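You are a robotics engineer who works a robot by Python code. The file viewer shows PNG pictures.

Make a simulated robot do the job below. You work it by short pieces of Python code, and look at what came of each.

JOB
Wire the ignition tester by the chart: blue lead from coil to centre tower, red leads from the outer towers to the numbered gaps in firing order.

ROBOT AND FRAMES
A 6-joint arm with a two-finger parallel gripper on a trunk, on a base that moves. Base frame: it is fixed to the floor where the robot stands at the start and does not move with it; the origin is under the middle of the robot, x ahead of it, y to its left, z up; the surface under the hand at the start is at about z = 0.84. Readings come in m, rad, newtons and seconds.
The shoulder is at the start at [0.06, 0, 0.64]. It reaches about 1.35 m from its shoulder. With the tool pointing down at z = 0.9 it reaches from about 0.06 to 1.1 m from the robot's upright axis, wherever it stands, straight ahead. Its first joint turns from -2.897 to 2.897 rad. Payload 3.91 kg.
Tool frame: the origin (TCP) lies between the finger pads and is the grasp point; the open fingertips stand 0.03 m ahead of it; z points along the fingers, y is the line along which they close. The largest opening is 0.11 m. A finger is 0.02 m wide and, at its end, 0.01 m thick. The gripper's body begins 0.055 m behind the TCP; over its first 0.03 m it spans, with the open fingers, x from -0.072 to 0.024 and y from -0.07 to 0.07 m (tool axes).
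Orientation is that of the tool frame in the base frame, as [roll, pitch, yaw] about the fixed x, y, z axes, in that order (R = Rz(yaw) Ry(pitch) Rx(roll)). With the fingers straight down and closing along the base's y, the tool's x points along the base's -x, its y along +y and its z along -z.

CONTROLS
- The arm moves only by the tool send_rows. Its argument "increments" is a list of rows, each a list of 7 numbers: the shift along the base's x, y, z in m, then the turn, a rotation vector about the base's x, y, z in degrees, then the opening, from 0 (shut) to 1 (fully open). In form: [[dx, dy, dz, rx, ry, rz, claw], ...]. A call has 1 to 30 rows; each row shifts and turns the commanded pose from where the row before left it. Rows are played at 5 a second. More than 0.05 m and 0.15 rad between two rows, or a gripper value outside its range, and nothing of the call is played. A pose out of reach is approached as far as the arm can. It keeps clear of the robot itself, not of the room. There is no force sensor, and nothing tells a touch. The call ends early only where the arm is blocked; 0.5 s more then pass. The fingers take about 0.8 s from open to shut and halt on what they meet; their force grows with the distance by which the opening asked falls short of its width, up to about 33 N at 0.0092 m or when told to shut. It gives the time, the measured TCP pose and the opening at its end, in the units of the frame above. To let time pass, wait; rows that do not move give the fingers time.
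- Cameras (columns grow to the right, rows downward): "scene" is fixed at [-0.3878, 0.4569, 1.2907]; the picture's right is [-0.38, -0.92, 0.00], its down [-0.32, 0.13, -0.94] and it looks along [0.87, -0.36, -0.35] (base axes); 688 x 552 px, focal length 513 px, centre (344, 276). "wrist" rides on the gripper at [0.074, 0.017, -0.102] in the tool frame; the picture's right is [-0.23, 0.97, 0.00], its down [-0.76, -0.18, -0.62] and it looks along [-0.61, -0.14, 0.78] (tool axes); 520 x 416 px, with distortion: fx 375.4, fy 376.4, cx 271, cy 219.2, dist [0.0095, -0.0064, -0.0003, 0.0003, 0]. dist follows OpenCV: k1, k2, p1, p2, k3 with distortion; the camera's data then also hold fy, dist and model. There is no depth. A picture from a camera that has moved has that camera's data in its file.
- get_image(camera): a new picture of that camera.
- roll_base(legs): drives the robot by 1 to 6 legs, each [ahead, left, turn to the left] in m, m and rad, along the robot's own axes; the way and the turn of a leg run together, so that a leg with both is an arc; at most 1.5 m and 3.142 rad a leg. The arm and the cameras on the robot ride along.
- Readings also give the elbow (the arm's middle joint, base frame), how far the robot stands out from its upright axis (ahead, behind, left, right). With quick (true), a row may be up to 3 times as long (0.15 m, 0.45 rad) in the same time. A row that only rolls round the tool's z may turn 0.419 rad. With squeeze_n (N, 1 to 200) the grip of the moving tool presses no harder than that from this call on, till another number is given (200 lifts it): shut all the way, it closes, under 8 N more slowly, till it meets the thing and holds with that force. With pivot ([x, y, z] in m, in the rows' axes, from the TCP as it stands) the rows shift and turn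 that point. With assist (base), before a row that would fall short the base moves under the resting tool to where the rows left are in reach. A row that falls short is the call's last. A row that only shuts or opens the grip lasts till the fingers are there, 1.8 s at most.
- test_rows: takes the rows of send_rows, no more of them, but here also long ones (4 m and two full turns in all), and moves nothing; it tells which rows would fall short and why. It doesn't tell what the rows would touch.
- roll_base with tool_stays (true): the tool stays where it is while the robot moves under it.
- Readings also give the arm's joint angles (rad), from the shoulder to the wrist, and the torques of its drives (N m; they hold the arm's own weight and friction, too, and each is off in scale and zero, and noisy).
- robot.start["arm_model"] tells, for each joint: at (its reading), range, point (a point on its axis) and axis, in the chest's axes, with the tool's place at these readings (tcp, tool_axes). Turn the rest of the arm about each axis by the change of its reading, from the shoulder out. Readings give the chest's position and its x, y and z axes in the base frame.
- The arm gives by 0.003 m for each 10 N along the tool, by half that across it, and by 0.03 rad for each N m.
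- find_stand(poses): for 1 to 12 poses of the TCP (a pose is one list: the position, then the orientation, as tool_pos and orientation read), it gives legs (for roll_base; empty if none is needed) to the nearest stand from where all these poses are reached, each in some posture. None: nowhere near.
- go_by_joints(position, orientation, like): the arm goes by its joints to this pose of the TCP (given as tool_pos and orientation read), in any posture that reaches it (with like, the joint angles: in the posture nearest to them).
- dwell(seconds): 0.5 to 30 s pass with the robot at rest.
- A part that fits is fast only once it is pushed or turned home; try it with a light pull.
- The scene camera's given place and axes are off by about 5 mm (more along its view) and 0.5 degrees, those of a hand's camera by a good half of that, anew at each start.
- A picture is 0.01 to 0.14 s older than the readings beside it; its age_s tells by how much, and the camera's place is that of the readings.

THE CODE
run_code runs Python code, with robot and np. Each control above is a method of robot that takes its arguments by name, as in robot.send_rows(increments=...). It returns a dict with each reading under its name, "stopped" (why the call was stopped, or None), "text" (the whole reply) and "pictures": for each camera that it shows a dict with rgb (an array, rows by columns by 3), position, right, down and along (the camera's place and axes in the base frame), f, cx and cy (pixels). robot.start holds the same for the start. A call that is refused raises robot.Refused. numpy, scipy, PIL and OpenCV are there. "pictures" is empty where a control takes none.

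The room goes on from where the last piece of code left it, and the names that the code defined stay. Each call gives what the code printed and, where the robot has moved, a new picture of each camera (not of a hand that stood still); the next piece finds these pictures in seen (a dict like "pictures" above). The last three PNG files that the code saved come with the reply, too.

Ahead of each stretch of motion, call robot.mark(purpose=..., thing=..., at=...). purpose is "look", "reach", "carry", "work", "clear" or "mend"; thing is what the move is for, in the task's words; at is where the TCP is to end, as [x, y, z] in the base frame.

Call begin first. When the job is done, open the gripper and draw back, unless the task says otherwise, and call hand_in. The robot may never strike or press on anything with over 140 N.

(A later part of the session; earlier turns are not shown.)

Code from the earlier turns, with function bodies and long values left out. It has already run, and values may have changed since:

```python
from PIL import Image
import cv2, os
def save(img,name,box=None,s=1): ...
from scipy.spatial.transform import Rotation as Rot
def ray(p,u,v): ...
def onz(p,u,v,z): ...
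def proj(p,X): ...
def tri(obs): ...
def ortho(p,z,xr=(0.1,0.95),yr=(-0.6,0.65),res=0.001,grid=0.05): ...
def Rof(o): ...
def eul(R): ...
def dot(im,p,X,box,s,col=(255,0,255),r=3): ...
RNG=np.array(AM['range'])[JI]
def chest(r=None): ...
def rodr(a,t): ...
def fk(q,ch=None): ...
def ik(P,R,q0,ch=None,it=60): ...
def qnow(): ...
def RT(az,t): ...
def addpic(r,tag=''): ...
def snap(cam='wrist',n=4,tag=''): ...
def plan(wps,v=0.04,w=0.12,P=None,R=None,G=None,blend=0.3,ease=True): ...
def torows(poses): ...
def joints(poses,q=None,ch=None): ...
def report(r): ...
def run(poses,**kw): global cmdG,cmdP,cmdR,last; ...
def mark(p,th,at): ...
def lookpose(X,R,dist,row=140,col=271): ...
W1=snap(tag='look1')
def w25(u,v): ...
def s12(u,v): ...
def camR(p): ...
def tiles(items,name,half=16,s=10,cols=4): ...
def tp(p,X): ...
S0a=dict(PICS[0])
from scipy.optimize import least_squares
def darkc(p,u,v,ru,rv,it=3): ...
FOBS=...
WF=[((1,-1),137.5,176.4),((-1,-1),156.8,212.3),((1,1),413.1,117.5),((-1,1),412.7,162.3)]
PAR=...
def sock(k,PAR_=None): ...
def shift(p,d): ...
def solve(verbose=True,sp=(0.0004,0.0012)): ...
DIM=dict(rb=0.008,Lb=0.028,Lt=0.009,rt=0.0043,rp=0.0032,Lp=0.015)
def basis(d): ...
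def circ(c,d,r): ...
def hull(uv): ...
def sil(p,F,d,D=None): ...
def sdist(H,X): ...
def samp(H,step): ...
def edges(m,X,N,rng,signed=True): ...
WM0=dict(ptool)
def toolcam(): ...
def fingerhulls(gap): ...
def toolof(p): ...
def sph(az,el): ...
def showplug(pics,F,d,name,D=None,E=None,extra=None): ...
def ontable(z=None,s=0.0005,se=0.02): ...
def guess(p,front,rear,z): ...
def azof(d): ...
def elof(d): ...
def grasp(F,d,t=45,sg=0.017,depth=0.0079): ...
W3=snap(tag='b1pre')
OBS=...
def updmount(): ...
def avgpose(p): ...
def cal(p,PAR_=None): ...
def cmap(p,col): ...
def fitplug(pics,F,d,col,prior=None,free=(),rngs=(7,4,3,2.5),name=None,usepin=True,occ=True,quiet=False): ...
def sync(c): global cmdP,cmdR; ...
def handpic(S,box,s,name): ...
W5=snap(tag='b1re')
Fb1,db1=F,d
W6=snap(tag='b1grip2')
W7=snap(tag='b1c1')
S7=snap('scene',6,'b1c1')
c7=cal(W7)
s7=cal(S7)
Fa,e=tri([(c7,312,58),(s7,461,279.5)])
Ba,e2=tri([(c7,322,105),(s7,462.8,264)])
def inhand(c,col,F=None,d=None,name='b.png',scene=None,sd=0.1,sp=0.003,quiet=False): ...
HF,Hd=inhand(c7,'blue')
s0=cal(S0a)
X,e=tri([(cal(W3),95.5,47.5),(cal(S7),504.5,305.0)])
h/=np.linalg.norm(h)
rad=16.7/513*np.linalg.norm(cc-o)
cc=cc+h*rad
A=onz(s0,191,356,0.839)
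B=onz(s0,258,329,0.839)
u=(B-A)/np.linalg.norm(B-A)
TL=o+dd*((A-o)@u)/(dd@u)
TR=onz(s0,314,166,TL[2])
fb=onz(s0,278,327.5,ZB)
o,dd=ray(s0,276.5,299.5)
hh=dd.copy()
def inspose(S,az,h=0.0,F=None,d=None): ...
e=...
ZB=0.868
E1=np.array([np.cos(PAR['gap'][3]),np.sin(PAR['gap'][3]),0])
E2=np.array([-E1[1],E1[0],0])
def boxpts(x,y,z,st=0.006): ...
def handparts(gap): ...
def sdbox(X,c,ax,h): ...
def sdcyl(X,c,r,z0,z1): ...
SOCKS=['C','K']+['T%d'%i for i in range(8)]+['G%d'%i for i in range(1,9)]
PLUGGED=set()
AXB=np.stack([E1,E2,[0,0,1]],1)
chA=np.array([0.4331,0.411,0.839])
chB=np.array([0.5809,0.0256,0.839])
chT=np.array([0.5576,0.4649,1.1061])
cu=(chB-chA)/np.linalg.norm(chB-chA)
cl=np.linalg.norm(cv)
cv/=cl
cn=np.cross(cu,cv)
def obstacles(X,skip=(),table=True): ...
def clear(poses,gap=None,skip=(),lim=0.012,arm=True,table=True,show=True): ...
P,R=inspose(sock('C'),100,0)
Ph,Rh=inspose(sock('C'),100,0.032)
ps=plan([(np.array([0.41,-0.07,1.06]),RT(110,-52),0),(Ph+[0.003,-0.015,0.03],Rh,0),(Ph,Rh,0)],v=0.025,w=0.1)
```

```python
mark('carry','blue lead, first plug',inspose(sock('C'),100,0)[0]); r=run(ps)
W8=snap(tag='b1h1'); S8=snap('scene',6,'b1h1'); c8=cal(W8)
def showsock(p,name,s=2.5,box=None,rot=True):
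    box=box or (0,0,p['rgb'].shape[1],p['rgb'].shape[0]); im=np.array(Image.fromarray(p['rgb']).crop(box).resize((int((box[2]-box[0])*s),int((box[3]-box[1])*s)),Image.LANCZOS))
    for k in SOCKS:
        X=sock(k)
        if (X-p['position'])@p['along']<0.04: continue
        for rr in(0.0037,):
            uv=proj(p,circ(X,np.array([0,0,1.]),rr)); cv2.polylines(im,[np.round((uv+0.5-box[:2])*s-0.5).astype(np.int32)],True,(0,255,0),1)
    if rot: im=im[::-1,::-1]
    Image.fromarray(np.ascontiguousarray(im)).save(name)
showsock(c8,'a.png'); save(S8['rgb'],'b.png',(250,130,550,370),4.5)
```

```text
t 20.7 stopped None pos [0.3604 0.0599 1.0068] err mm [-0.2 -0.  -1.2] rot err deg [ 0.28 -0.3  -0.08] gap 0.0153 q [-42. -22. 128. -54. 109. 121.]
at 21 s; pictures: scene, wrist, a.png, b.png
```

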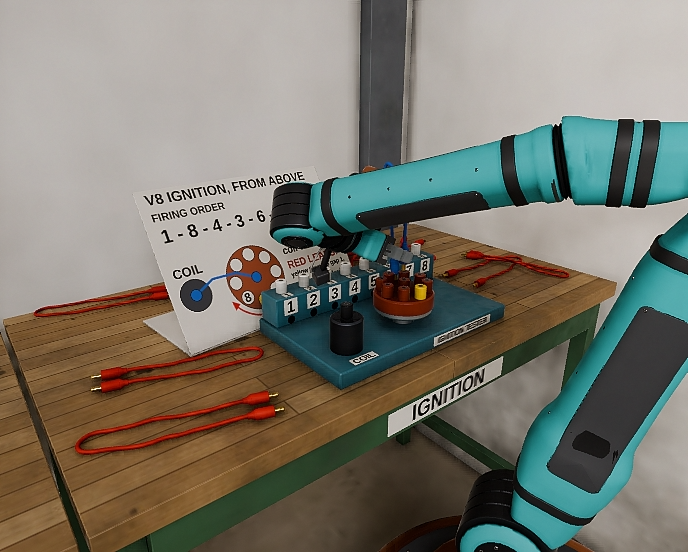

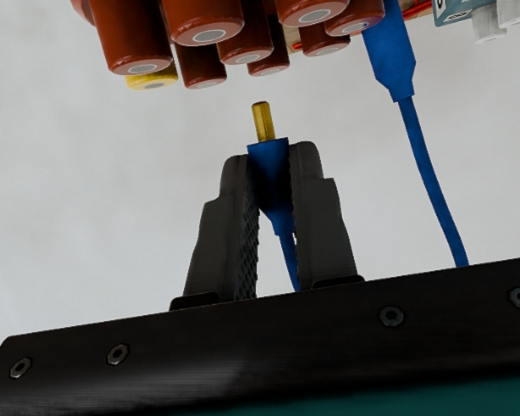

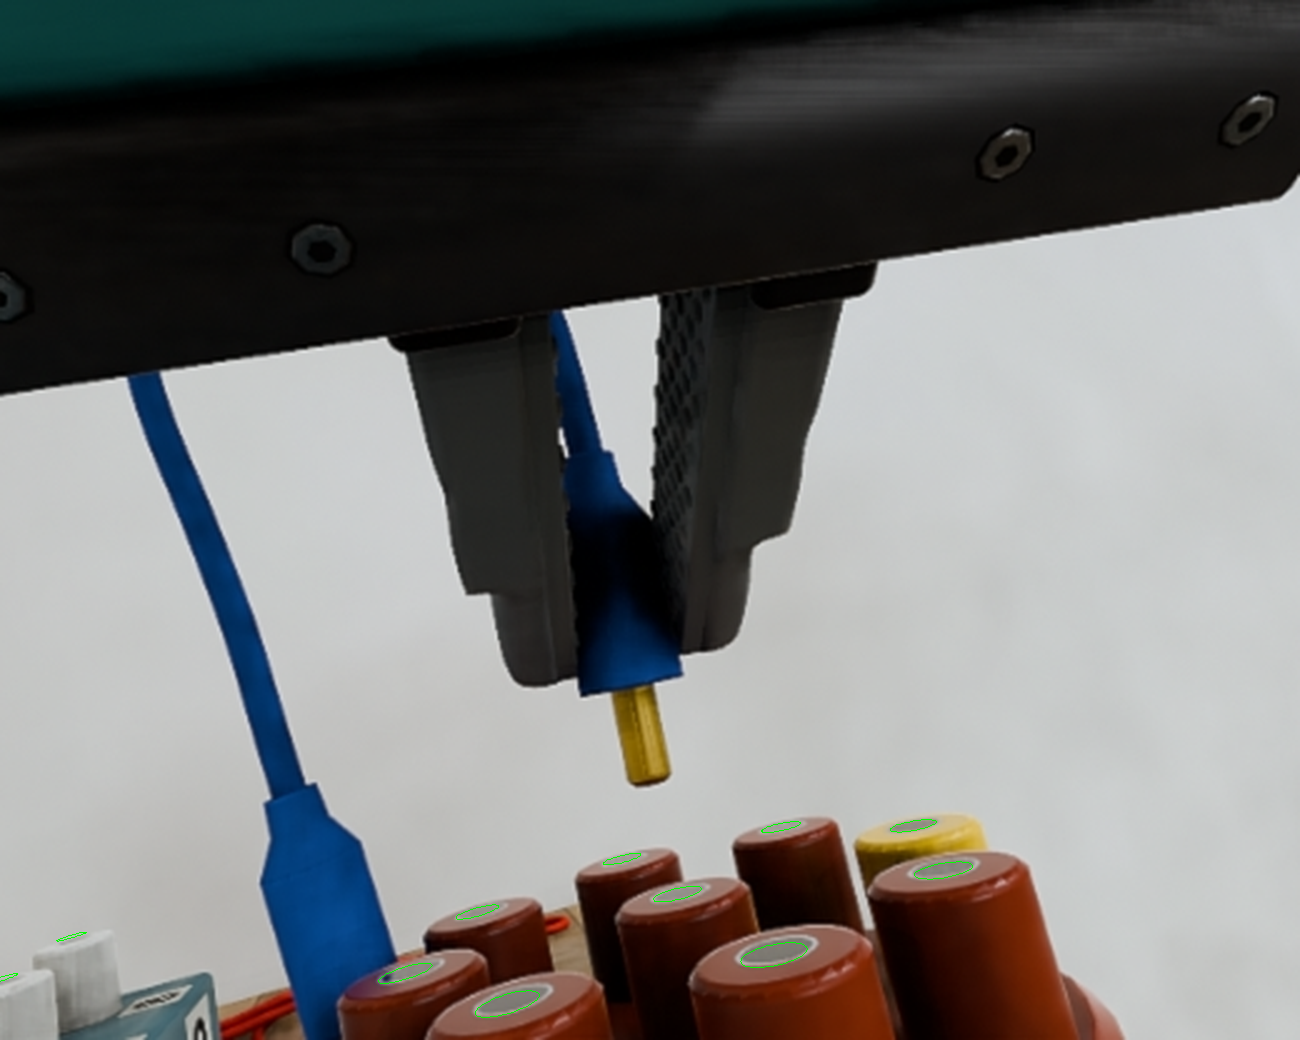

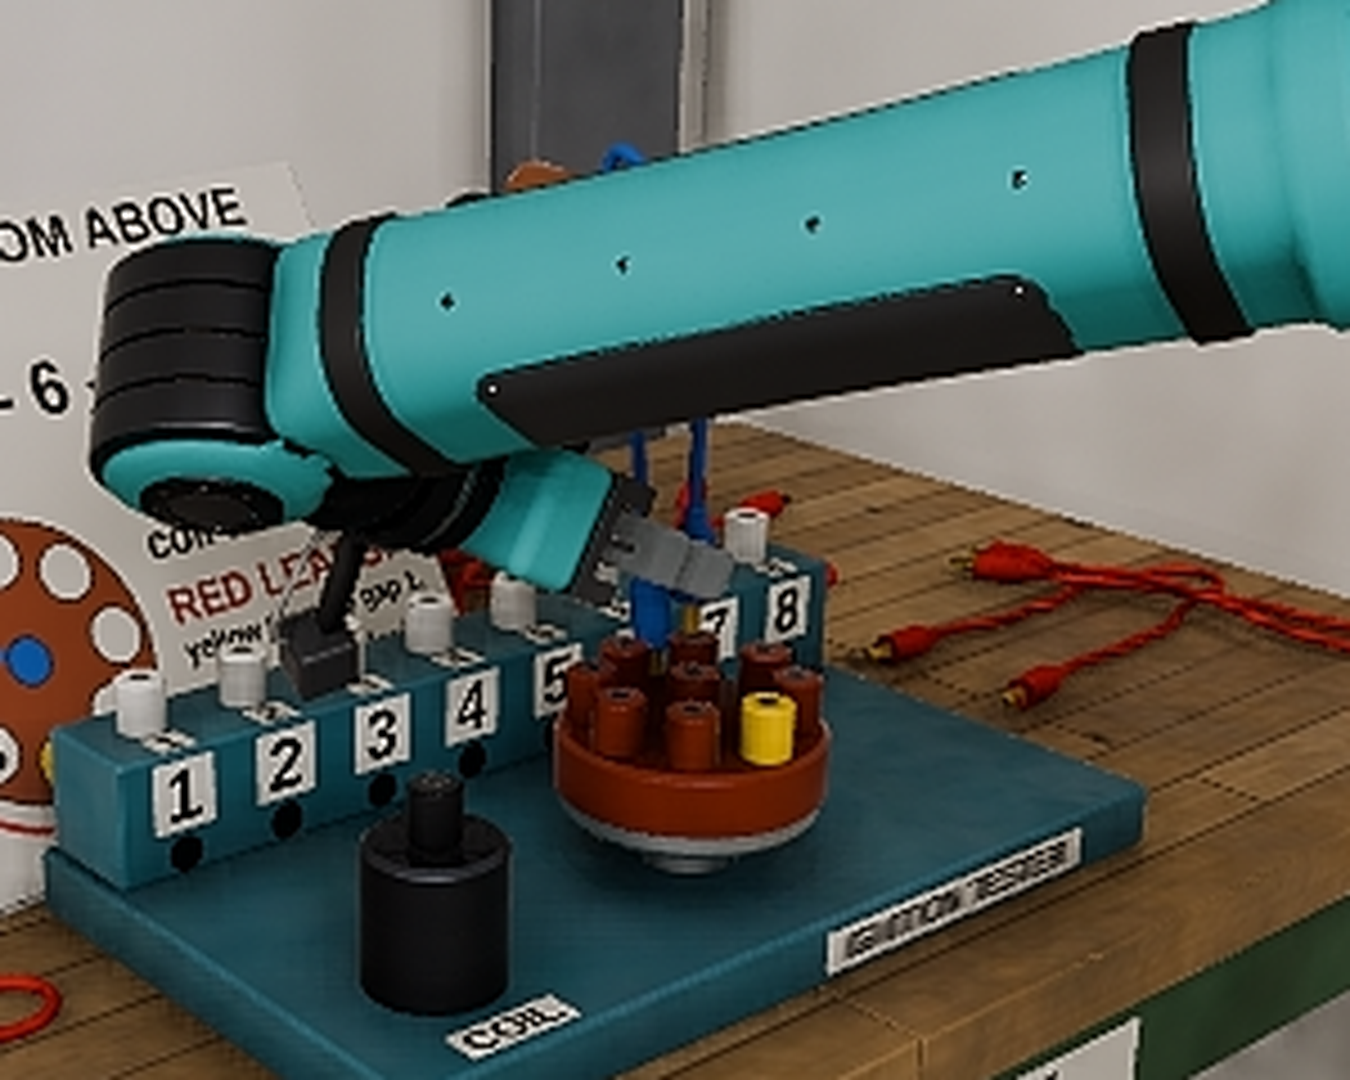

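```python
s8=cal(S8)
Fa,e=tri([(c8,(1300-345)/2.5,(1040-1075)/2.5),(s8,394.5,274)]); Ba,e2=tri([(c8,402.5,99),(s8,392.5,253)]); print(Fa,e,Ba,e2)
X,e=tri([(c8,402.5,99),(s8,392.3,255)]); 
dd=(Fa-Ba)/np.linalg.norm(Fa-Ba)
F2,d2,_=fitplug([c8,s8],Ba+dd*0.0395,dd,'blue',name='a.png')
print(F2-sock('C'))
HF,Hd=inhand(c8,'blue')
save(S8['rgb'],'c.png',(350,150,440,300),8)
```

```text
[0.4259 0.022  0.9348] [array([1.9, 4.9]), array([-0.,  1.])] [0.4252 0.0279 0.9793] [array([1.6, 2.1]), array([0.2, 0.5])]
plug F [0.4255 0.013  0.9401] d [-0.0487 -0.2428 -0.9688] az -101.3 el -75.7 n 122 rms 0.40 {}
[ 0.0603 -0.0225 -0.0114]
plug F [0.3655 0.0348 0.9828] d [ 0.0012  0.0041 -1.    ] az 73.4 el -89.8 n 112 rms 0.24 {}
in hand F [0.0111 0.0001 0.0331] d [ 0.8991 -0.0099  0.4377] angle 26.0 tip [ 0.0239 -0.      0.0393]
at 21 s; pictures: a.png, b.png, c.png
```

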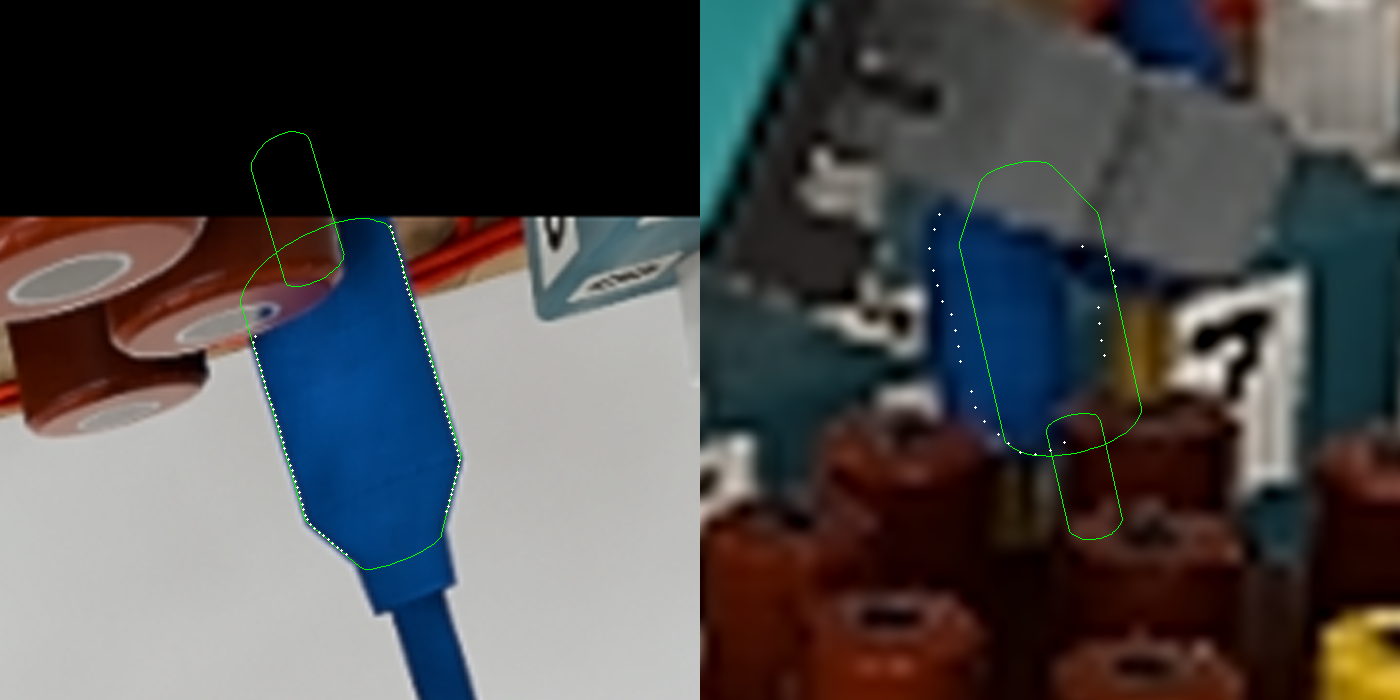

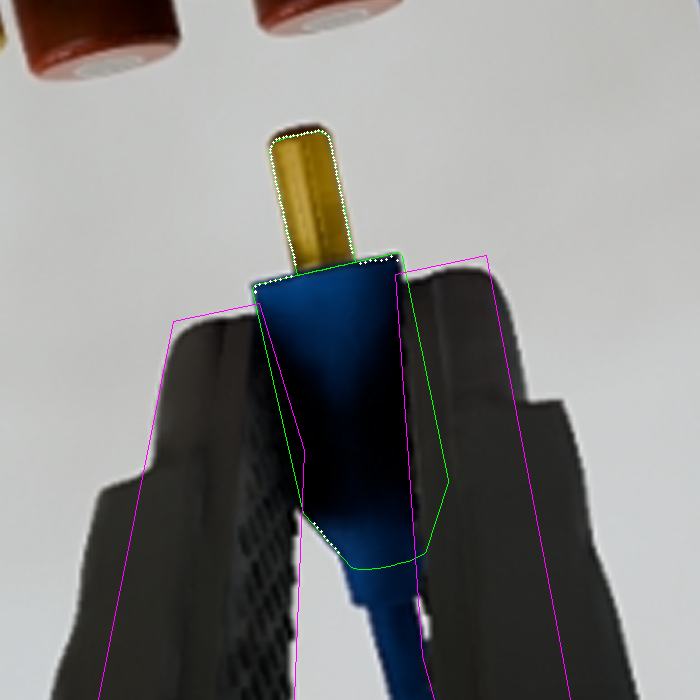

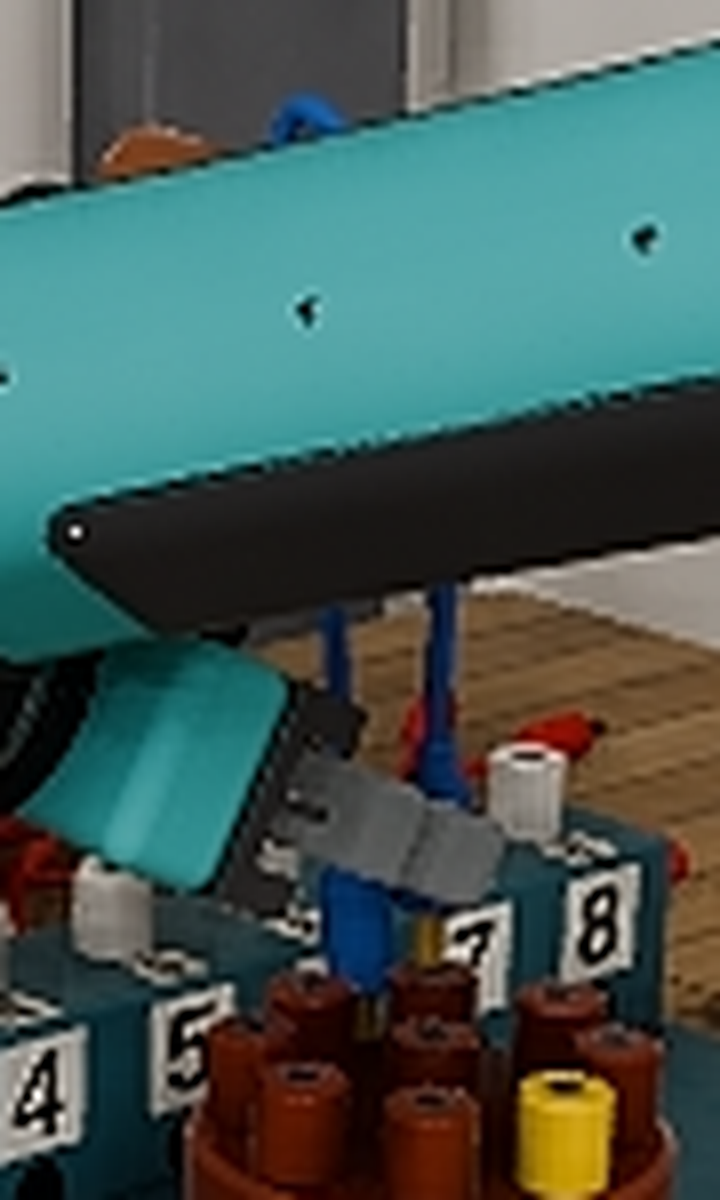

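```python
ZZ=np.array([0,0,1.])
def findhole(c,k,rng=3.0):
    """centre of the hole by the colour step at the metal ring's outer edge"""
    X=sock(k); img=c['rgb'].astype(np.float32); u0=proj(c,X)[0]
    a=np.linspace(0,2*np.pi,40,endpoint=False); D=np.stack([np.cos(a),np.sin(a),0*a],1)
    rad=0.0039 if k[0]=='G' or k=='T0' else 0.0045
    E=proj(c,X+rad*D); T=np.roll(E,-1,0)-np.roll(E,1,0); L=np.linalg.norm(T,axis=1); N=np.stack([T[:,1],-T[:,0]],1)/L[:,None]
    if ((E-u0)*N).sum()<0: N=-N
    if k[0]=='G': m=img.mean(2)/255
    elif k=='K': m=-img.mean(2)/100
    else: m=(img[...,0]-img[...,2])/(img[...,0]+40)
    m=np.ascontiguousarray(m,np.float32)
    def sc(dx,dy,e):
        P=E+[dx,dy]+e*N
        f=lambda Q:cv2.remap(m,Q[None,:,0].astype(np.float32),Q[None,:,1].astype(np.float32),cv2.INTER_CUBIC)[0]
        return ((f(P+0.7*N)-f(P-0.7*N))*np.sqrt(L)).sum()/np.sqrt(L).sum()
    best=max((sc(dx,dy,e),dx,dy,e) for dx in np.arange(-rng,rng+.01,0.5) for dy in np.arange(-rng,rng+.01,0.5) for e in(-0.5,0,0.5))
    _,bx,by,be=best
    best=max((sc(dx,dy,e),dx,dy,e) for dx in bx+np.arange(-.5,.51,0.1) for dy in by+np.arange(-.4,.41,0.1) for e in be+np.array([-0.25,0,0.25]))
    return u0+best[1:3],best[0]
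def holes(W,keys,name='a.png',rng=3.0,add=True,sig=0.4):
    global OBS
    c=cal(W); it=[]; OBS=[o for o in OBS if not(o[0] is W and o[1] in keys)]
    for k in keys:
        uv,s=findhole(c,k,rng); d=uv-proj(c,sock(k))[0]; print(k,d.round(1),'%.2f'%s,end='; ')
        it.append((W,uv[0],uv[1],k))
        if add: OBS.append((W,k,uv[0],uv[1],sig))
    print()
    if name: tiles(it,name,half=20,s=7,cols=5)
holes(W8,['C']+['T%d'%i for i in range(8)]+['G8'])
solve(1)
c8=cal(W8); s8=cal(S8); Pt,Rt=toolof(c8)
showplug([c8,s8],Pt+Rt@HF,Rt@Hd,'b.png',extra=[circ(sock(k),ZZ,0.004) for k in('C','T1','T5')])
```

```text
C [-3.5 -2.6] 0.10; T0 [-0.5 -0.7] 0.07; T1 [-0.2  1.3] 0.12; T2 [-1.1  1.8] 0.15; T3 [-2.3  1.6] 0.13; T4 [-3.5  1.1] 0.13; T5 [-1.  -2.9] 0.11; T6 [-0.2 -2.8] 0.11; T7 [ 0.4 -2.7] 0.11; G8 [-1.1 -1.3] 0.08; 
wrist look1 T0(0.0,0.2) T1(-0.1,0.2) T2(-0.2,-0.0) T3(-0.1,-0.1) T4(0.0,-0.2) T5(0.2,-0.2) T6(0.3,-0.0) C(0.0,0.1) G3(0.1,-0.3) G4(0.0,0.0) G5(-0.1,0.1) G6(-0.2,0.1)
scene start T0(-0.0,-0.2) T1(0.3,0.1) T2(-0.2,-0.0) T3(0.2,-0.0) T4(0.2,0.0) T5(-0.1,0.0) T6(-0.2,0.1) C(0.0,0.6) G5(-0.3,-0.3) G6(-0.1,-0.2) G1(0.1,-0.1) G2(0.0,-0.2) G3(0.3,0.1) G4(0.3,-0.3) G7(0.1,0.3) G8(-0.0,-0.0) K(-0.0,-0.0) T7(-0.1,0.3)
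wrist start j1(0.0,-0.6) j2(-0.1,-0.0) j3(-0.3,-0.2) lo(-0.2,-0.3) up(-0.1,-0.2) p4(0.3,1.1)
wrist look2 j1(0.4,0.2) j2(0.1,-0.0) j3(0.3,-0.1) lo(0.4,0.0) up(0.2,0.0) p4(-0.8,-0.1) j4(-0.1,0.4) j5(-0.1,0.2) j6(-0.3,0.1) j7(-0.1,-0.4)
wrist b1pre j4(0.2,-0.3) j5(0.1,-0.1) j6(0.5,-0.1) j7(0.1,0.6)
wrist b1h1 C(2.4,2.1) T0(0.6,-0.3) T1(0.2,-1.1) T2(-0.2,-0.3) T3(-0.5,-0.2) T4(1.1,-1.1) T5(-0.5,1.8) T6(-0.6,1.2) T7(-0.7,1.2) G8(0.0,-0.3)
wm [-0.0007 -0.0034 -0.0041 -0.008   0.0003  0.001 ] +- [0.4 0.6 0.7 2.1 2.1 1.5]
sm [-0.0007  0.0074 -0.0064 -0.0052 -0.0035  0.002 ] +- [2.6 2.7 3.8 2.9 2.6 2.7]
cap [0.3652 0.0342 0.9514 0.0408 3.4288] +- [0.4 0.5 0.6 0.2 2.6]
gap [ 0.4501  0.2401  0.9493 -1.2877  0.0497] +- [0.7 0.8 0.8 2.6 0.2]
K [0.3037 0.1721 0.9514] +- [21.   8.7 10. ]
zt [0.8384] +- [1.3]
fin [0.0097 0.0284] +- [0.2 0.7]
c_look1 [-0.0001 -0.0002 -0.0002  0.0007 -0.0001 -0.0004] +- [0.4 0.4 0.4 1.2 1.1 1.2]
c_start [-0.0002 -0.0005 -0.0003  0.0024 -0.001   0.0002] +- [0.4 0.5 0.4 1.6 1.2 1.2]
c_look2 [ 0.0001  0.0003 -0.0001 -0.0005  0.0004 -0.0003] +- [0.4 0.4 0.4 1.1 1.1 1.1]
c_b1pre [ 0.0006 -0.0001 -0.      0.0002  0.0011  0.0005] +- [0.5 0.4 0.4 1.2 1.3 1.2]
c_b1h1 [ 0.0003 -0.0001 -0.0001 -0.0025  0.0004 -0.0001] +- [0.4 0.4 0.4 1.8 1.1 1.1]
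at 21 s; pictures: a.png, b.png
```

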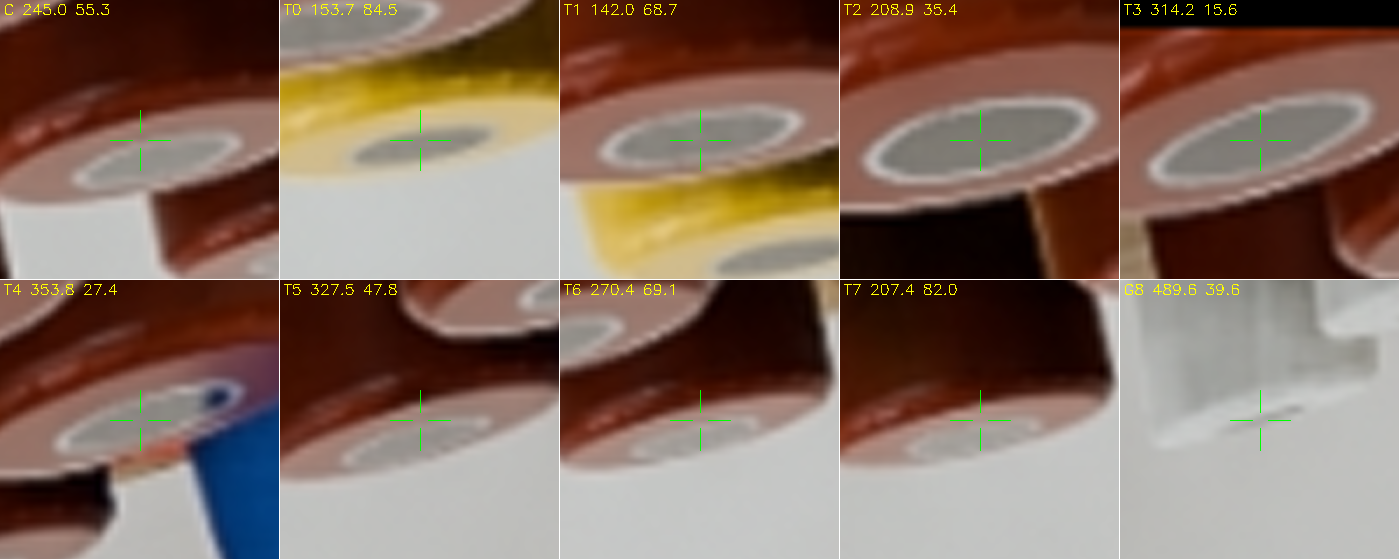

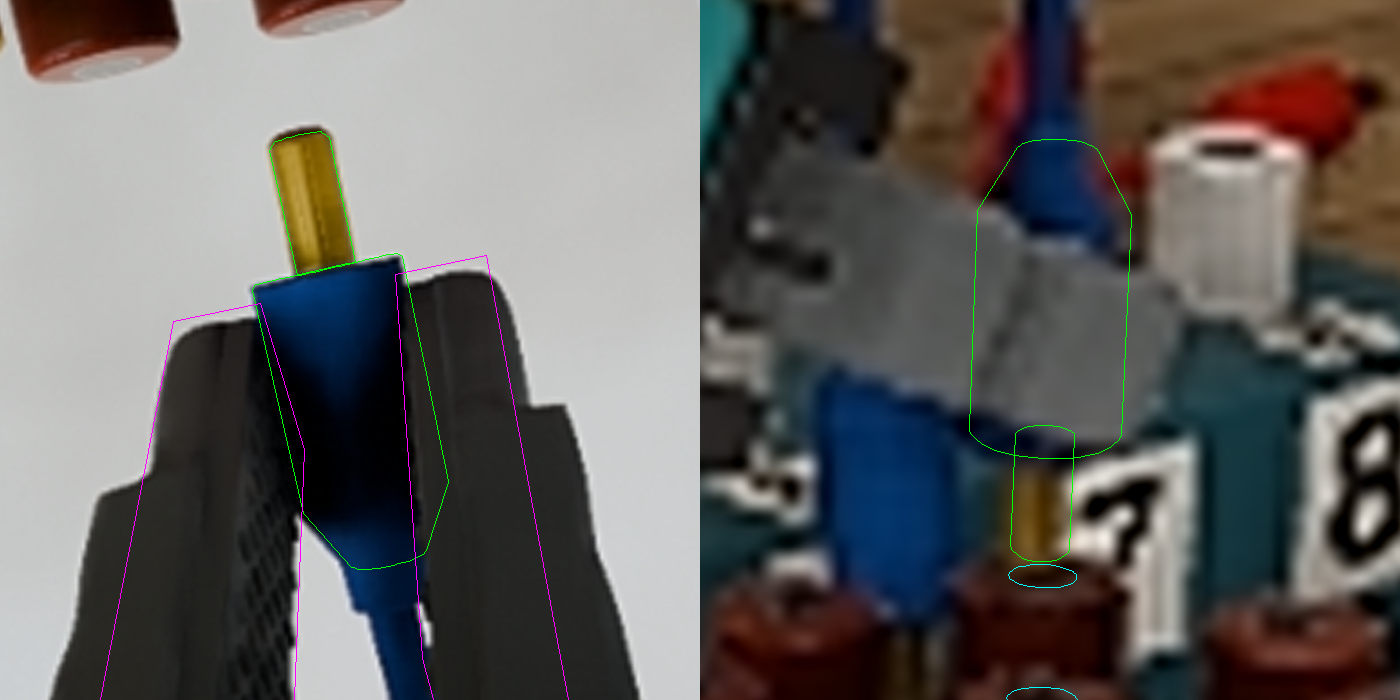

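```python
def findhole(c,k,rng=3.0):
    X=sock(k).copy(); img=c['rgb'].astype(np.float32); R,G,B=img[...,0],img[...,1],img[...,2]
    if k[0]=='G': m=-img.mean(2)
    elif k=='K': m=img.mean(2)
    elif k=='T0': m=-(R-B)/(R+B+20)
    else: m=-(R-G)/(R+G+20)
    m=np.ascontiguousarray(m,np.float32); g=np.linspace(-0.0068,0.0068,55); gx,gy=np.meshgrid(g,g); rr=np.hypot(gx,gy)
    for it in range(8):
        uv=proj(c,X+np.stack([gx.ravel(),gy.ravel(),0*gx.ravel()],1)).astype(np.float32)
        v=cv2.remap(m,uv[:,0].reshape(gx.shape),uv[:,1].reshape(gx.shape),cv2.INTER_CUBIC)
        vi=np.median(v[rr<0.0028]); vo=np.median(v[(rr>0.0053)&(rr<0.0068)])
        w=np.clip(((v-vo)/(vi-vo+1e-9)-0.35)/0.4,0,1)*(rr<0.0062)
        X+=np.array([(w*gx).sum(),(w*gy).sum(),0])/(w.sum()+1e-9)
    return proj(c,X)[0],np.sqrt(w.sum()*(g[1]-g[0])**2/np.pi)*1000
src=None
PRI=[lambda P:(P['K'][:2]-[0.3131,0.1693])/0.003]
def solve(verbose=True,sp=(0.0004,0.0012),only=None):
    for p,k,u,v,s in OBS:
        if 'dist' in p and 'c_'+p['tag'] not in PAR: PAR['c_'+p['tag']]=np.zeros(6)
        if not(k in('C','K') or (k[0] in 'TG' and k[1:].isdigit())) and 'p_'+k not in PAR:
            X=tri([(cal(o[0]),o[2],o[3]) for o in OBS if o[1]==k])[0]; PAR['p_'+k]=X[:2] if k[0]=='j' else X
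    keys=only or list(PAR); sz=np.cumsum([0]+[len(PAR[k]) for k in keys])
    un=lambda x:{**PAR,**{k:x[sz[i]:sz[i+1]] for i,k in enumerate(keys)}}
    groups={}
    for o in OBS:
        if only is None or 'c_'+o[0]['tag'] in only: groups.setdefault(id(o[0]),[]).append(o)
    def res(x,pr=False):
        P=un(x); r=[]
        for g in groups.values():
            e=proj(cal(g[0][0],P),[sock(o[1],P) for o in g])-np.array([o[2:4] for o in g])
            if pr: print(g[0][0]['cam'],g[0][0]['tag'],' '.join('%s(%.1f,%.1f)'%(o[1],*x) for o,x in zip(g,e)))
            r+=list((e/np.array([o[4] for o in g])[:,None]).ravel())
        if only is None:
            f=P['fin']
            for p,(a,b),u,v in FOBS:
                e=proj(cal(p,P),tp(p,[a*f[0],b*0.055,f[1]]))[0]-[u,v]; r+=list(e/0.8)
            for (a,b),u,v in WF:
                e=proj(shift(WM0,P['wm']),[a*f[0],b*0.055,f[1]])[0]-[u,v]; r+=list(e/1.0)
            r+=list(P['wm']/np.r_[[0.003]*3,[0.005]*3])+list(P['sm']/np.r_[0.005,0.005,0.01,[0.009]*3])
            r+=[(f[0]-0.01)/0.001,(f[1]-0.03)/0.002,(P['zt'][0]-0.84)/0.006,(P['K'][2]-P['cap'][2])/0.01]
            for pf in PRI: r+=list(pf(P))
        for k in keys:
            if k[:2]=='c_': r+=list(P[k]/np.r_[[sp[0]]*3,[sp[1]]*3])
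        return np.array(r)
    x0=np.concatenate([PAR[k] for k in keys]); s=least_squares(res,x0,x_scale=0.001,loss='soft_l1',f_scale=2,max_nfev=15)
    PAR.update(un(s.x)); sd=un(np.sqrt(np.diag(np.linalg.pinv(s.jac.T@s.jac))))
    if verbose:
        res(s.x,verbose)
        for k in keys:
            if k[:2]!='p_' and (k[:2]!='c_' or verbose==2 or only): print(k,PAR[k],'+-',(sd[k]*1000).round(1))
OBS=[o for o in OBS if o[0] is not W8]; del PAR['c_b1h1']; solve(0)
holes(W8,['C']+['T%d'%i for i in range(8)])
solve(2)
```

```text
C [-1.4  0.7] 4.73; T0 [-0.5  2. ] 4.72; T1 [0.1 1. ] 4.77; T2 [-1.2  2. ] 4.90; T3 [-2.3  1.9] 4.88; T4 [-2.8  1. ] 4.75; T5 [-2.7  2.7] 4.55; T6 [0.5 1.6] 4.66; T7 [-0.3  2.1] 4.66; 
wrist look1 T0(0.0,0.0) T1(0.1,0.1) T2(0.1,0.0) T3(0.0,0.0) T4(-0.1,-0.0) T5(-0.1,-0.0) T6(-0.1,0.1) C(-0.0,0.0) G3(0.1,-0.1) G4(0.0,-0.1) G5(-0.0,-0.0) G6(-0.0,0.2)
scene start T0(-0.1,-0.2) T1(0.2,0.0) T2(-0.2,-0.1) T3(0.3,-0.1) T4(0.3,-0.1) T5(-0.1,-0.0) T6(-0.2,0.1) C(-0.0,0.6) G5(-0.3,-0.2) G6(-0.1,-0.0) G1(0.1,-0.0) G2(0.0,-0.1) G3(0.3,0.2) G4(0.3,-0.1) G7(0.1,0.4) G8(-0.0,0.1) K(-0.0,-0.0) T7(-0.2,0.3)
wrist start j1(0.2,-0.5) j2(-0.0,0.2) j3(-0.3,0.1) lo(-0.1,-0.2) up(-0.1,-0.1) p4(0.3,1.1)
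wrist look2 j1(0.3,0.3) j2(-0.1,-0.1) j3(0.1,-0.2) lo(0.3,0.0) up(0.2,0.0) p4(-0.7,-0.1) j4(0.2,0.5) j5(0.1,0.3) j6(-0.3,0.2) j7(-0.3,-0.2)
wrist b1pre j4(-0.0,-0.5) j5(-0.1,-0.3) j6(0.5,-0.3) j7(0.4,0.4)
wrist b1h1 C(0.2,0.9) T0(0.3,-0.5) T1(-0.2,0.5) T2(-0.0,-0.2) T3(-0.2,0.1) T4(0.3,0.8) T5(0.9,-1.0) T6(-1.6,-0.1) T7(-0.2,-0.6)
wm [-0.0005 -0.0015 -0.0032  0.004  -0.0019  0.0016] +- [0.4 0.6 0.6 1.8 2.2 1.6]
sm [-0.0032  0.0054 -0.0045 -0.0072 -0.0014  0.0014] +- [2.7 2.9 3.7 3.2 2.8 3. ]
cap [0.3649 0.0352 0.9521 0.0406 3.4236] +- [0.4 0.5 0.5 0.2 2.6]
gap [ 0.4501  0.2403  0.9493 -1.2906  0.0495] +- [0.7 0.8 0.9 3.  0.2]
K [0.3128 0.1691 0.9477] +- [2.8 1.4 1.7]
zt [0.8386] +- [1.3]
fin [0.0096 0.0285] +- [0.2 0.7]
c_look1 [-0.0001  0.0001 -0.0001 -0.0003 -0.0002 -0.0001] +- [0.4 0.4 0.4 1.2 1.1 1.1]
c_start [-0.     -0.0001 -0.0001  0.0002 -0.0002 -0.    ] +- [0.4 0.4 0.4 1.1 1.1 1.2]
c_look2 [-0.0002  0.0006  0.0003 -0.0025 -0.0001 -0.0009] +- [0.4 0.5 0.4 1.6 1.  1.2]
c_b1pre [ 0.0004 -0.0005 -0.0002  0.0009  0.0007  0.0005] +- [0.4 0.5 0.4 1.3 1.2 1.2]
c_b1h1 [ 0.0002  0.0001 -0.0002  0.0011  0.      0.0006] +- [0.4 0.4 0.4 1.3 1.1 1.2]
at 21 s; pictures: a.png
```

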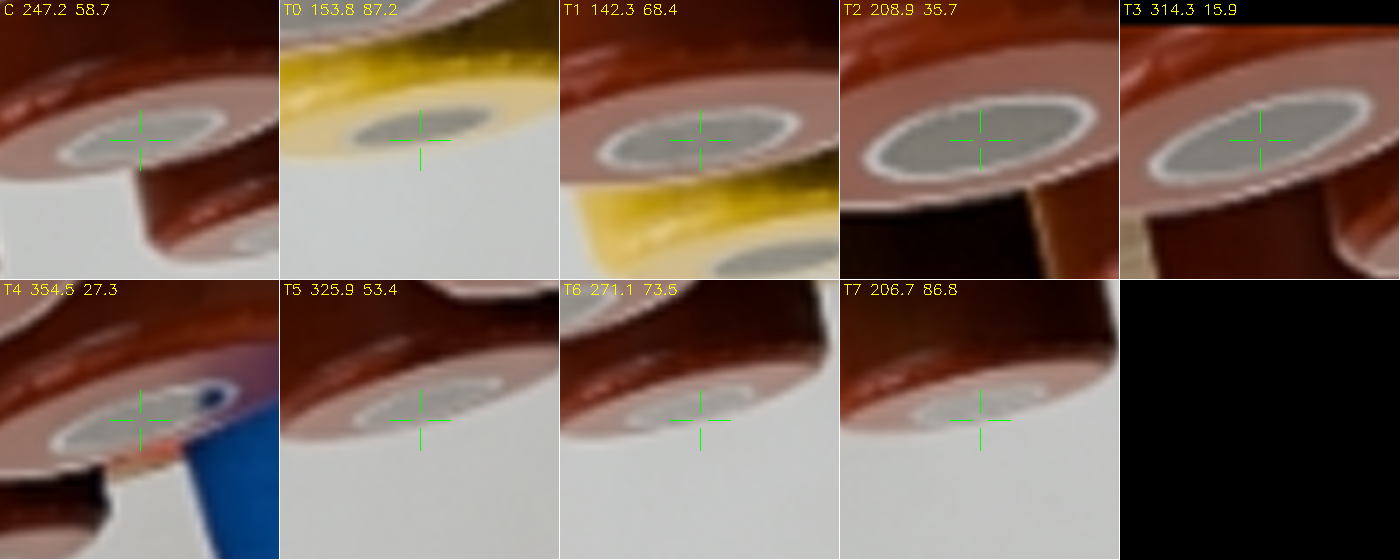

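```python
from scipy.ndimage import gaussian_filter
from scipy.optimize import minimize
def findhole(c,k,rng=3.0,ro=0.0074):
    X=sock(k); img=c['rgb'].astype(np.float32); u0=proj(c,X)[0]
    Hm=cv2.getPerspectiveTransform(proj(c,X+0.008*np.array([[-1,-1,0],[1,-1,0],[1,1,0],[-1,1,0.]])).astype(np.float32),(8*np.array([[-1,-1],[1,-1],[1,1],[-1,1.]])).astype(np.float32))
    E=proj(c,circ(X,ZZ,0.0095)); lo=np.floor(E.min(0)-2).astype(int); hi=np.ceil(E.max(0)+2).astype(int); ss=4
    uu,vv=np.meshgrid(np.arange(lo[0],hi[0],1/ss),np.arange(lo[1],hi[1],1/ss))
    Q=np.stack([uu,vv,np.ones_like(uu)],-1)@Hm.T; rr=np.hypot(Q[...,0],Q[...,1])/np.abs(Q[...,2])
    Z=[gaussian_filter((rr<r).astype(float),0.65*ss) for r in(3.9,4.75)]
    m=(rr<ro*1000); m[1::2]=False; m[:,1::2]=False
    A=np.stack([Z[0][m],Z[1][m],np.ones(m.sum())],1); Pj=np.linalg.pinv(A); U,V=uu[m],vv[m]
    Y=img@np.array([0.299,0.587,0.114],np.float32); ch=np.stack([Y,0.5*(img[...,0]-Y),0.5*(img[...,2]-Y)],-1)
    def cost(o):
        v=cv2.remap(ch,(U+o[0])[None].astype(np.float32),(V+o[1])[None].astype(np.float32),cv2.INTER_CUBIC,borderMode=cv2.BORDER_REPLICATE)[0]
        e=v-A@(Pj@v); return (e**2).sum()/(((v-v.mean(0))**2).sum()+1e-6)
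    b=min((cost((x,y)),x,y) for x in np.arange(-rng,rng+.01,0.5) for y in np.arange(-rng,rng+.01,0.5))
    b=min((cost((x,y)),x,y) for x in b[1]+np.arange(-.6,.61,0.1) for y in b[2]+np.arange(-.4,.41,0.1))
    return u0+b[1:],b[0]
holes(W8,['C']+['T%d'%i for i in range(8)]+['G8'],sig=0.3)
holes(W1,['C']+['T%d'%i for i in range(7)]+['G3','G4','G5','G6'],name=None,sig=0.2,rng=1.5)
solve(2)
```

```text
C [ 0.1 -1.4] 0.33; T0 [ 0.  -1.4] 0.07; T1 [ 0.1 -0.8] 0.23; T2 [0. 0.] 0.24; T3 [ 0.1 -0.4] 0.22; T4 [-3.6  0.6] 0.72; T5 [-0.1 -2.1] 0.62; T6 [ 0.  -2.4] 0.59; T7 [-0.2 -2.3] 0.57; G8 [ 1.1 -3. ] 0.09; 
C [0. 0.] 0.04; T0 [0. 0.] 0.01; T1 [-0.1  0. ] 0.03; T2 [-0.1  0. ] 0.05; T3 [0. 0.] 0.04; T4 [0.1 0.1] 0.02; T5 [0.1 0. ] 0.03; T6 [0.1 0. ] 0.04; G3 [-0.1  0.1] 0.01; G4 [0.  0.1] 0.01; G5 [0.  0.1] 0.00; G6 [ 0.  -0.2] 0.00; 
scene start T0(-0.1,-0.2) T1(0.2,0.0) T2(-0.2,-0.1) T3(0.3,-0.1) T4(0.3,-0.1) T5(-0.0,-0.0) T6(-0.1,0.1) C(0.0,0.6) G5(-0.3,-0.3) G6(-0.2,-0.1) G1(0.1,-0.0) G2(0.0,-0.1) G3(0.3,0.2) G4(0.3,-0.2) G7(0.0,0.4) G8(-0.1,0.1) K(-0.0,-0.0) T7(-0.1,0.3)
wrist start j1(0.1,-0.6) j2(-0.1,0.0) j3(-0.3,-0.2) lo(-0.1,-0.3) up(-0.1,-0.2) p4(0.3,1.1)
wrist look2 j1(0.4,0.3) j2(0.0,-0.0) j3(0.2,-0.1) lo(0.3,0.0) up(0.2,0.0) p4(-0.7,-0.1) j4(-0.0,0.4) j5(-0.0,0.2) j6(-0.3,0.1) j7(-0.2,-0.4)
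wrist b1pre j4(0.1,-0.4) j5(0.1,-0.2) j6(0.5,-0.1) j7(0.2,0.6)
wrist b1h1 C(-0.2,0.1) T0(0.0,-0.3) T1(0.1,-0.1) T2(0.0,-0.1) T3(-0.4,0.2) T4(3.3,-1.6) T5(-0.1,0.4) T6(-0.1,0.4) T7(0.1,0.3) G8(-0.1,-0.0)
wrist look1 C(0.0,0.0) T0(-0.0,-0.0) T1(-0.0,-0.0) T2(0.0,0.0) T3(-0.0,0.1) T4(-0.1,-0.0) T5(-0.0,0.0) T6(0.0,-0.0) G3(0.0,-0.1) G4(-0.0,0.0) G5(0.0,-0.0) G6(0.1,0.0)
wm [-0.0006 -0.0029 -0.0039 -0.0048 -0.0006  0.0011] +- [0.4 0.5 0.6 1.5 1.9 1.3]
sm [-0.0015  0.0059 -0.0061 -0.0071 -0.0028  0.0002] +- [2.4 2.5 3.5 2.6 2.4 2.4]
cap [0.365  0.0343 0.9516 0.0407 3.4245] +- [0.4 0.4 0.5 0.1 1.9]
gap [ 0.4499  0.24    0.9488 -1.2869  0.0496] +- [0.6 0.7 0.7 1.9 0.2]
K [0.3126 0.1685 0.9472] +- [2.8 1.4 1.7]
zt [0.8386] +- [1.2]
fin [0.0097 0.0285] +- [0.2 0.7]
c_look1 [-0.0001 -0.     -0.0002  0.0002 -0.     -0.0003] +- [0.4 0.4 0.4 1.1 1.  1.1]
c_start [-0.0001 -0.0004 -0.0002  0.0017 -0.0008  0.0002] +- [0.4 0.4 0.4 1.4 1.2 1.2]
c_look2 [ 0.      0.0003 -0.     -0.001   0.0004 -0.0004] +- [0.4 0.4 0.4 1.2 1.  1.1]
c_b1pre [ 0.0005 -0.0002 -0.0001  0.0004  0.001   0.0005] +- [0.4 0.4 0.4 1.2 1.3 1.2]
c_b1h1 [ 0.0002  0.     -0.0001 -0.0011  0.0002  0.    ] +- [0.4 0.4 0.4 1.2 1.  1.1]
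at 21 s; pictures: a.png
```

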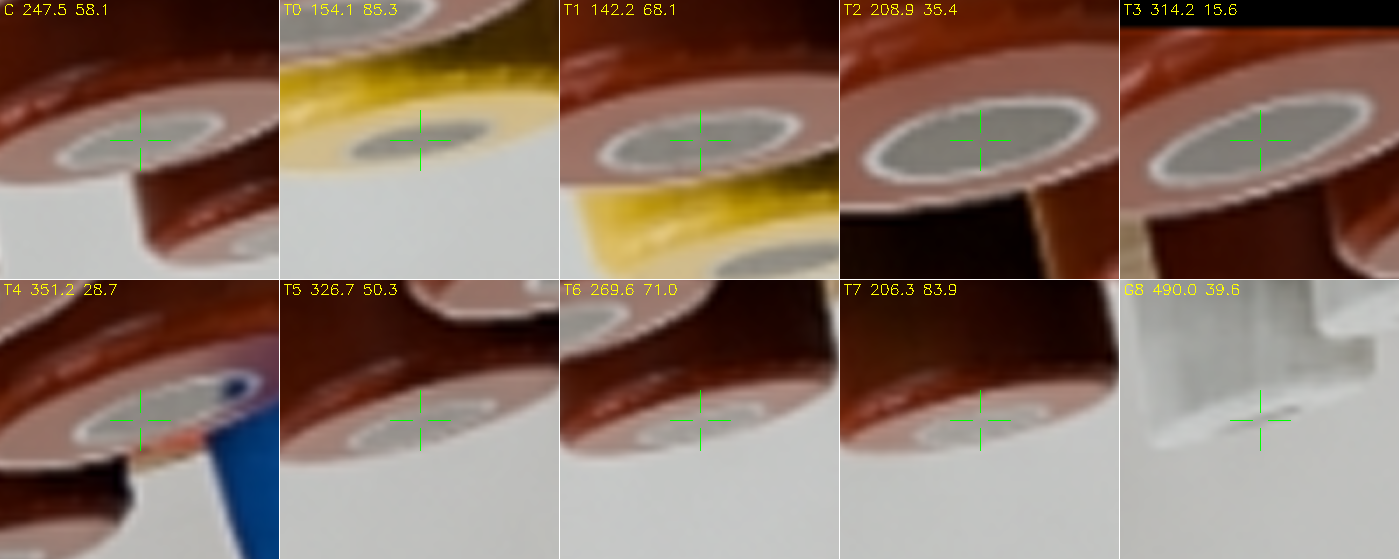

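```python
OBS=[o for o in OBS if not(o[0] is W8 and o[1]=='T4')]+[(W8,'T4',355.2,26.8,0.5)]; solve(0)
def ymap(p):
    img=p['rgb'].astype(np.float32); Y=img@np.array([0.299,0.587,0.114],np.float32)
    return np.stack([Y,0.35*(img[...,0]-Y),0.35*(img[...,2]-Y)],-1)/100
def fitplug(pics,F,d,col,prior=None,free=(),rngs=(7,4,3,-2.25,-2),name=None,usepin=True,occ=True,quiet=False):
    F0=np.array(F,float); d0=np.array(d,float)/np.linalg.norm(d); a,b=basis(d0)
    def un(x):
        dd=d0+a*x[3]*30+b*x[4]*30; D=dict(DIM)
        for i,k in enumerate(free): D[k]=DIM[k]+x[5+i]
        return F0+x[:3],dd/np.linalg.norm(dd),D
    x=np.zeros(5+len(free)); maps=[(cmap(p,col),cmap(p,'gold'),ymap(p)) for p in pics]
    for rng in rngs:
        F,d,D=un(x); E=[]; fine=rng<0; rng=abs(rng)
        for p,(m,mg,my) in zip(pics,maps):
            Hb,Hp=sil(p,F,d,D); wrist='dist' in p; h,w=m.shape
            rr=rng if wrist else max(2,rng*0.5)
            Xb,Nb=samp(Hb,1.2 if wrist else 1); Xp,Np=samp(Hp,1.0)
            neck=hull(proj(p,np.vstack([circ(F-d*(D['Lb']+D['Lt']-0.001),d,D['rt']+0.0005),circ(F-d*0.055,d,0.004)])))
            kb=(sdist(neck,Xb)>1)&(sdist(Hp,Xb)>1); kp=sdist(Hb,Xp)>2
            def vis(X):
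                k=(X[:,0]>2)&(X[:,0]<w-3)&(X[:,1]>2)&(X[:,1]<h-3)
                if wrist and occ:
                    for H in fingerhulls(p['gap']): k&=sdist(H,X)>1.5
                    k&=X[:,1]<338-X[:,0]*0.155
                return k
            kb&=vis(Xb); kp&=vis(Xp)&usepin
            eb=np.zeros((0,2));ep=np.zeros((0,2))
            if kb.any():
                eb,g=edges(m,Xb[kb],Nb[kb],rr); ok=g>0.1
                if fine: eb,g=edges(my,Xb[kb],Nb[kb],rr); ok&=g>0.08
                eb=eb[ok]
            if kp.any() and wrist:
                ep,g=edges(my if fine else mg,Xp[kp],Np[kp],rr); ep=ep[g>0.12]
            E.append((eb,ep))
        def res(x):
            F,d,D=un(x); r=[]
            for p,(eb,ep) in zip(pics,E):
                Hb,Hp=sil(p,F,d,D); r+=list(sdist(Hb,eb))+list(0.8*sdist(Hp,ep))
            r=np.array(r); r=np.sign(r)*np.sqrt(np.log1p((r/(0.25*rng))**2))*0.25*rng
            return np.r_[r,prior(F,d) if prior else [],x[:5]/0.02,x[5:]/0.002]
        s=least_squares(res,x,x_scale=0.001,max_nfev=30); x=s.x
    F,d,D=un(x); n=sum(len(e[0])+len(e[1]) for e in E)
    if not quiet: print('plug F',F,'d',d,'az %.1f el %.1f'%(azof(d),elof(d)),'n',n,'rms %.2f'%np.sqrt(np.mean(s.fun[:n]**2)),{k:round(float(D[k]),5) for k in free})
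    if name: showplug(pics,F,d,name,D,E)
    return F,d,D
fr=('rb','Lb','rp','Lp','Lt')
_=fitplug([cal(W3)],[0.4594,-0.2042,0.847],db1,'blue',ontable(s=0.00005,se=0.002),free=fr,name='a.png')
_=fitplug([cal(W5)],Fb1,db1,'blue',ontable(s=0.00005,se=0.002),free=fr,name='b.png')
c8=cal(W8); Pt,Rt=toolof(c8)
for W in (W6,W7,W8):
    c=cal(W); Pt,Rt=toolof(c); n=np.array([0.47,0,-0.883]); F0=np.array([0.0115,0,0.0322])
    pr=lambda Fw,dw:[((Rt.T@(Fw-Pt)-F0)@n)/0.00005,(Rt.T@dw)@n/0.02]
    F,d,D=fitplug([c],Pt+Rt@HF,Rt@Hd,'blue',pr,free=('rb','rp','Lp'),name='c.png'); print(Rt.T@(F-Pt),Rt.T@d)
c=cal(W6);Pt,Rt=toolof(c); print('on table in tool', Rt.T@(np.array([0.4614,-0.2067,PAR['zt'][0]+0.0085])-Pt))
```

```text
plug F [ 0.4599 -0.2046  0.8469] d [-0.4928  0.8701  0.    ] az 119.5 el 0.0 n 175 rms 0.16 {'rb': 0.00846, 'Lb': 0.02625, 'rp': 0.00296, 'Lp': 0.01425, 'Lt': 0.00706}
plug F [ 0.4622 -0.207   0.8469] d [-0.4839  0.8751 -0.    ] az 118.9 el -0.0 n 200 rms 0.17 {'rb': 0.00852, 'Lb': 0.02634, 'rp': 0.00359, 'Lp': 0.01432, 'Lt': 0.00716}
plug F [ 0.4617 -0.2071  0.8491] d [-0.4854  0.8743  0.002 ] az 119.0 el 0.1 n 109 rms 0.15 {'rb': 0.00838, 'rp': 0.00354, 'Lp': 0.01411}
[0.0114 0.0002 0.0321] [0.8825 0.0047 0.4704]
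plug F [ 0.4453 -0.1507  0.9961] d [-0.3711  0.4844 -0.7922] az 127.5 el -52.4 n 118 rms 0.17 {'rb': 0.00842, 'rp': 0.00365, 'Lp': 0.01411}
[0.0112 0.0002 0.0321] [0.886  0.0027 0.4638]
plug F [0.3656 0.0359 0.9833] d [ 0.0159 -0.0253 -0.9996] az -57.9 el -88.3 n 124 rms 0.12 {'rb': 0.0083, 'rp': 0.00344, 'Lp': 0.0149}
[0.0113 0.0002 0.0321] [ 0.8854 -0.0006  0.4648]
on table in tool [0.0107 0.0001 0.0344]
at 21 s; pictures: a.png, b.png, c.png
```

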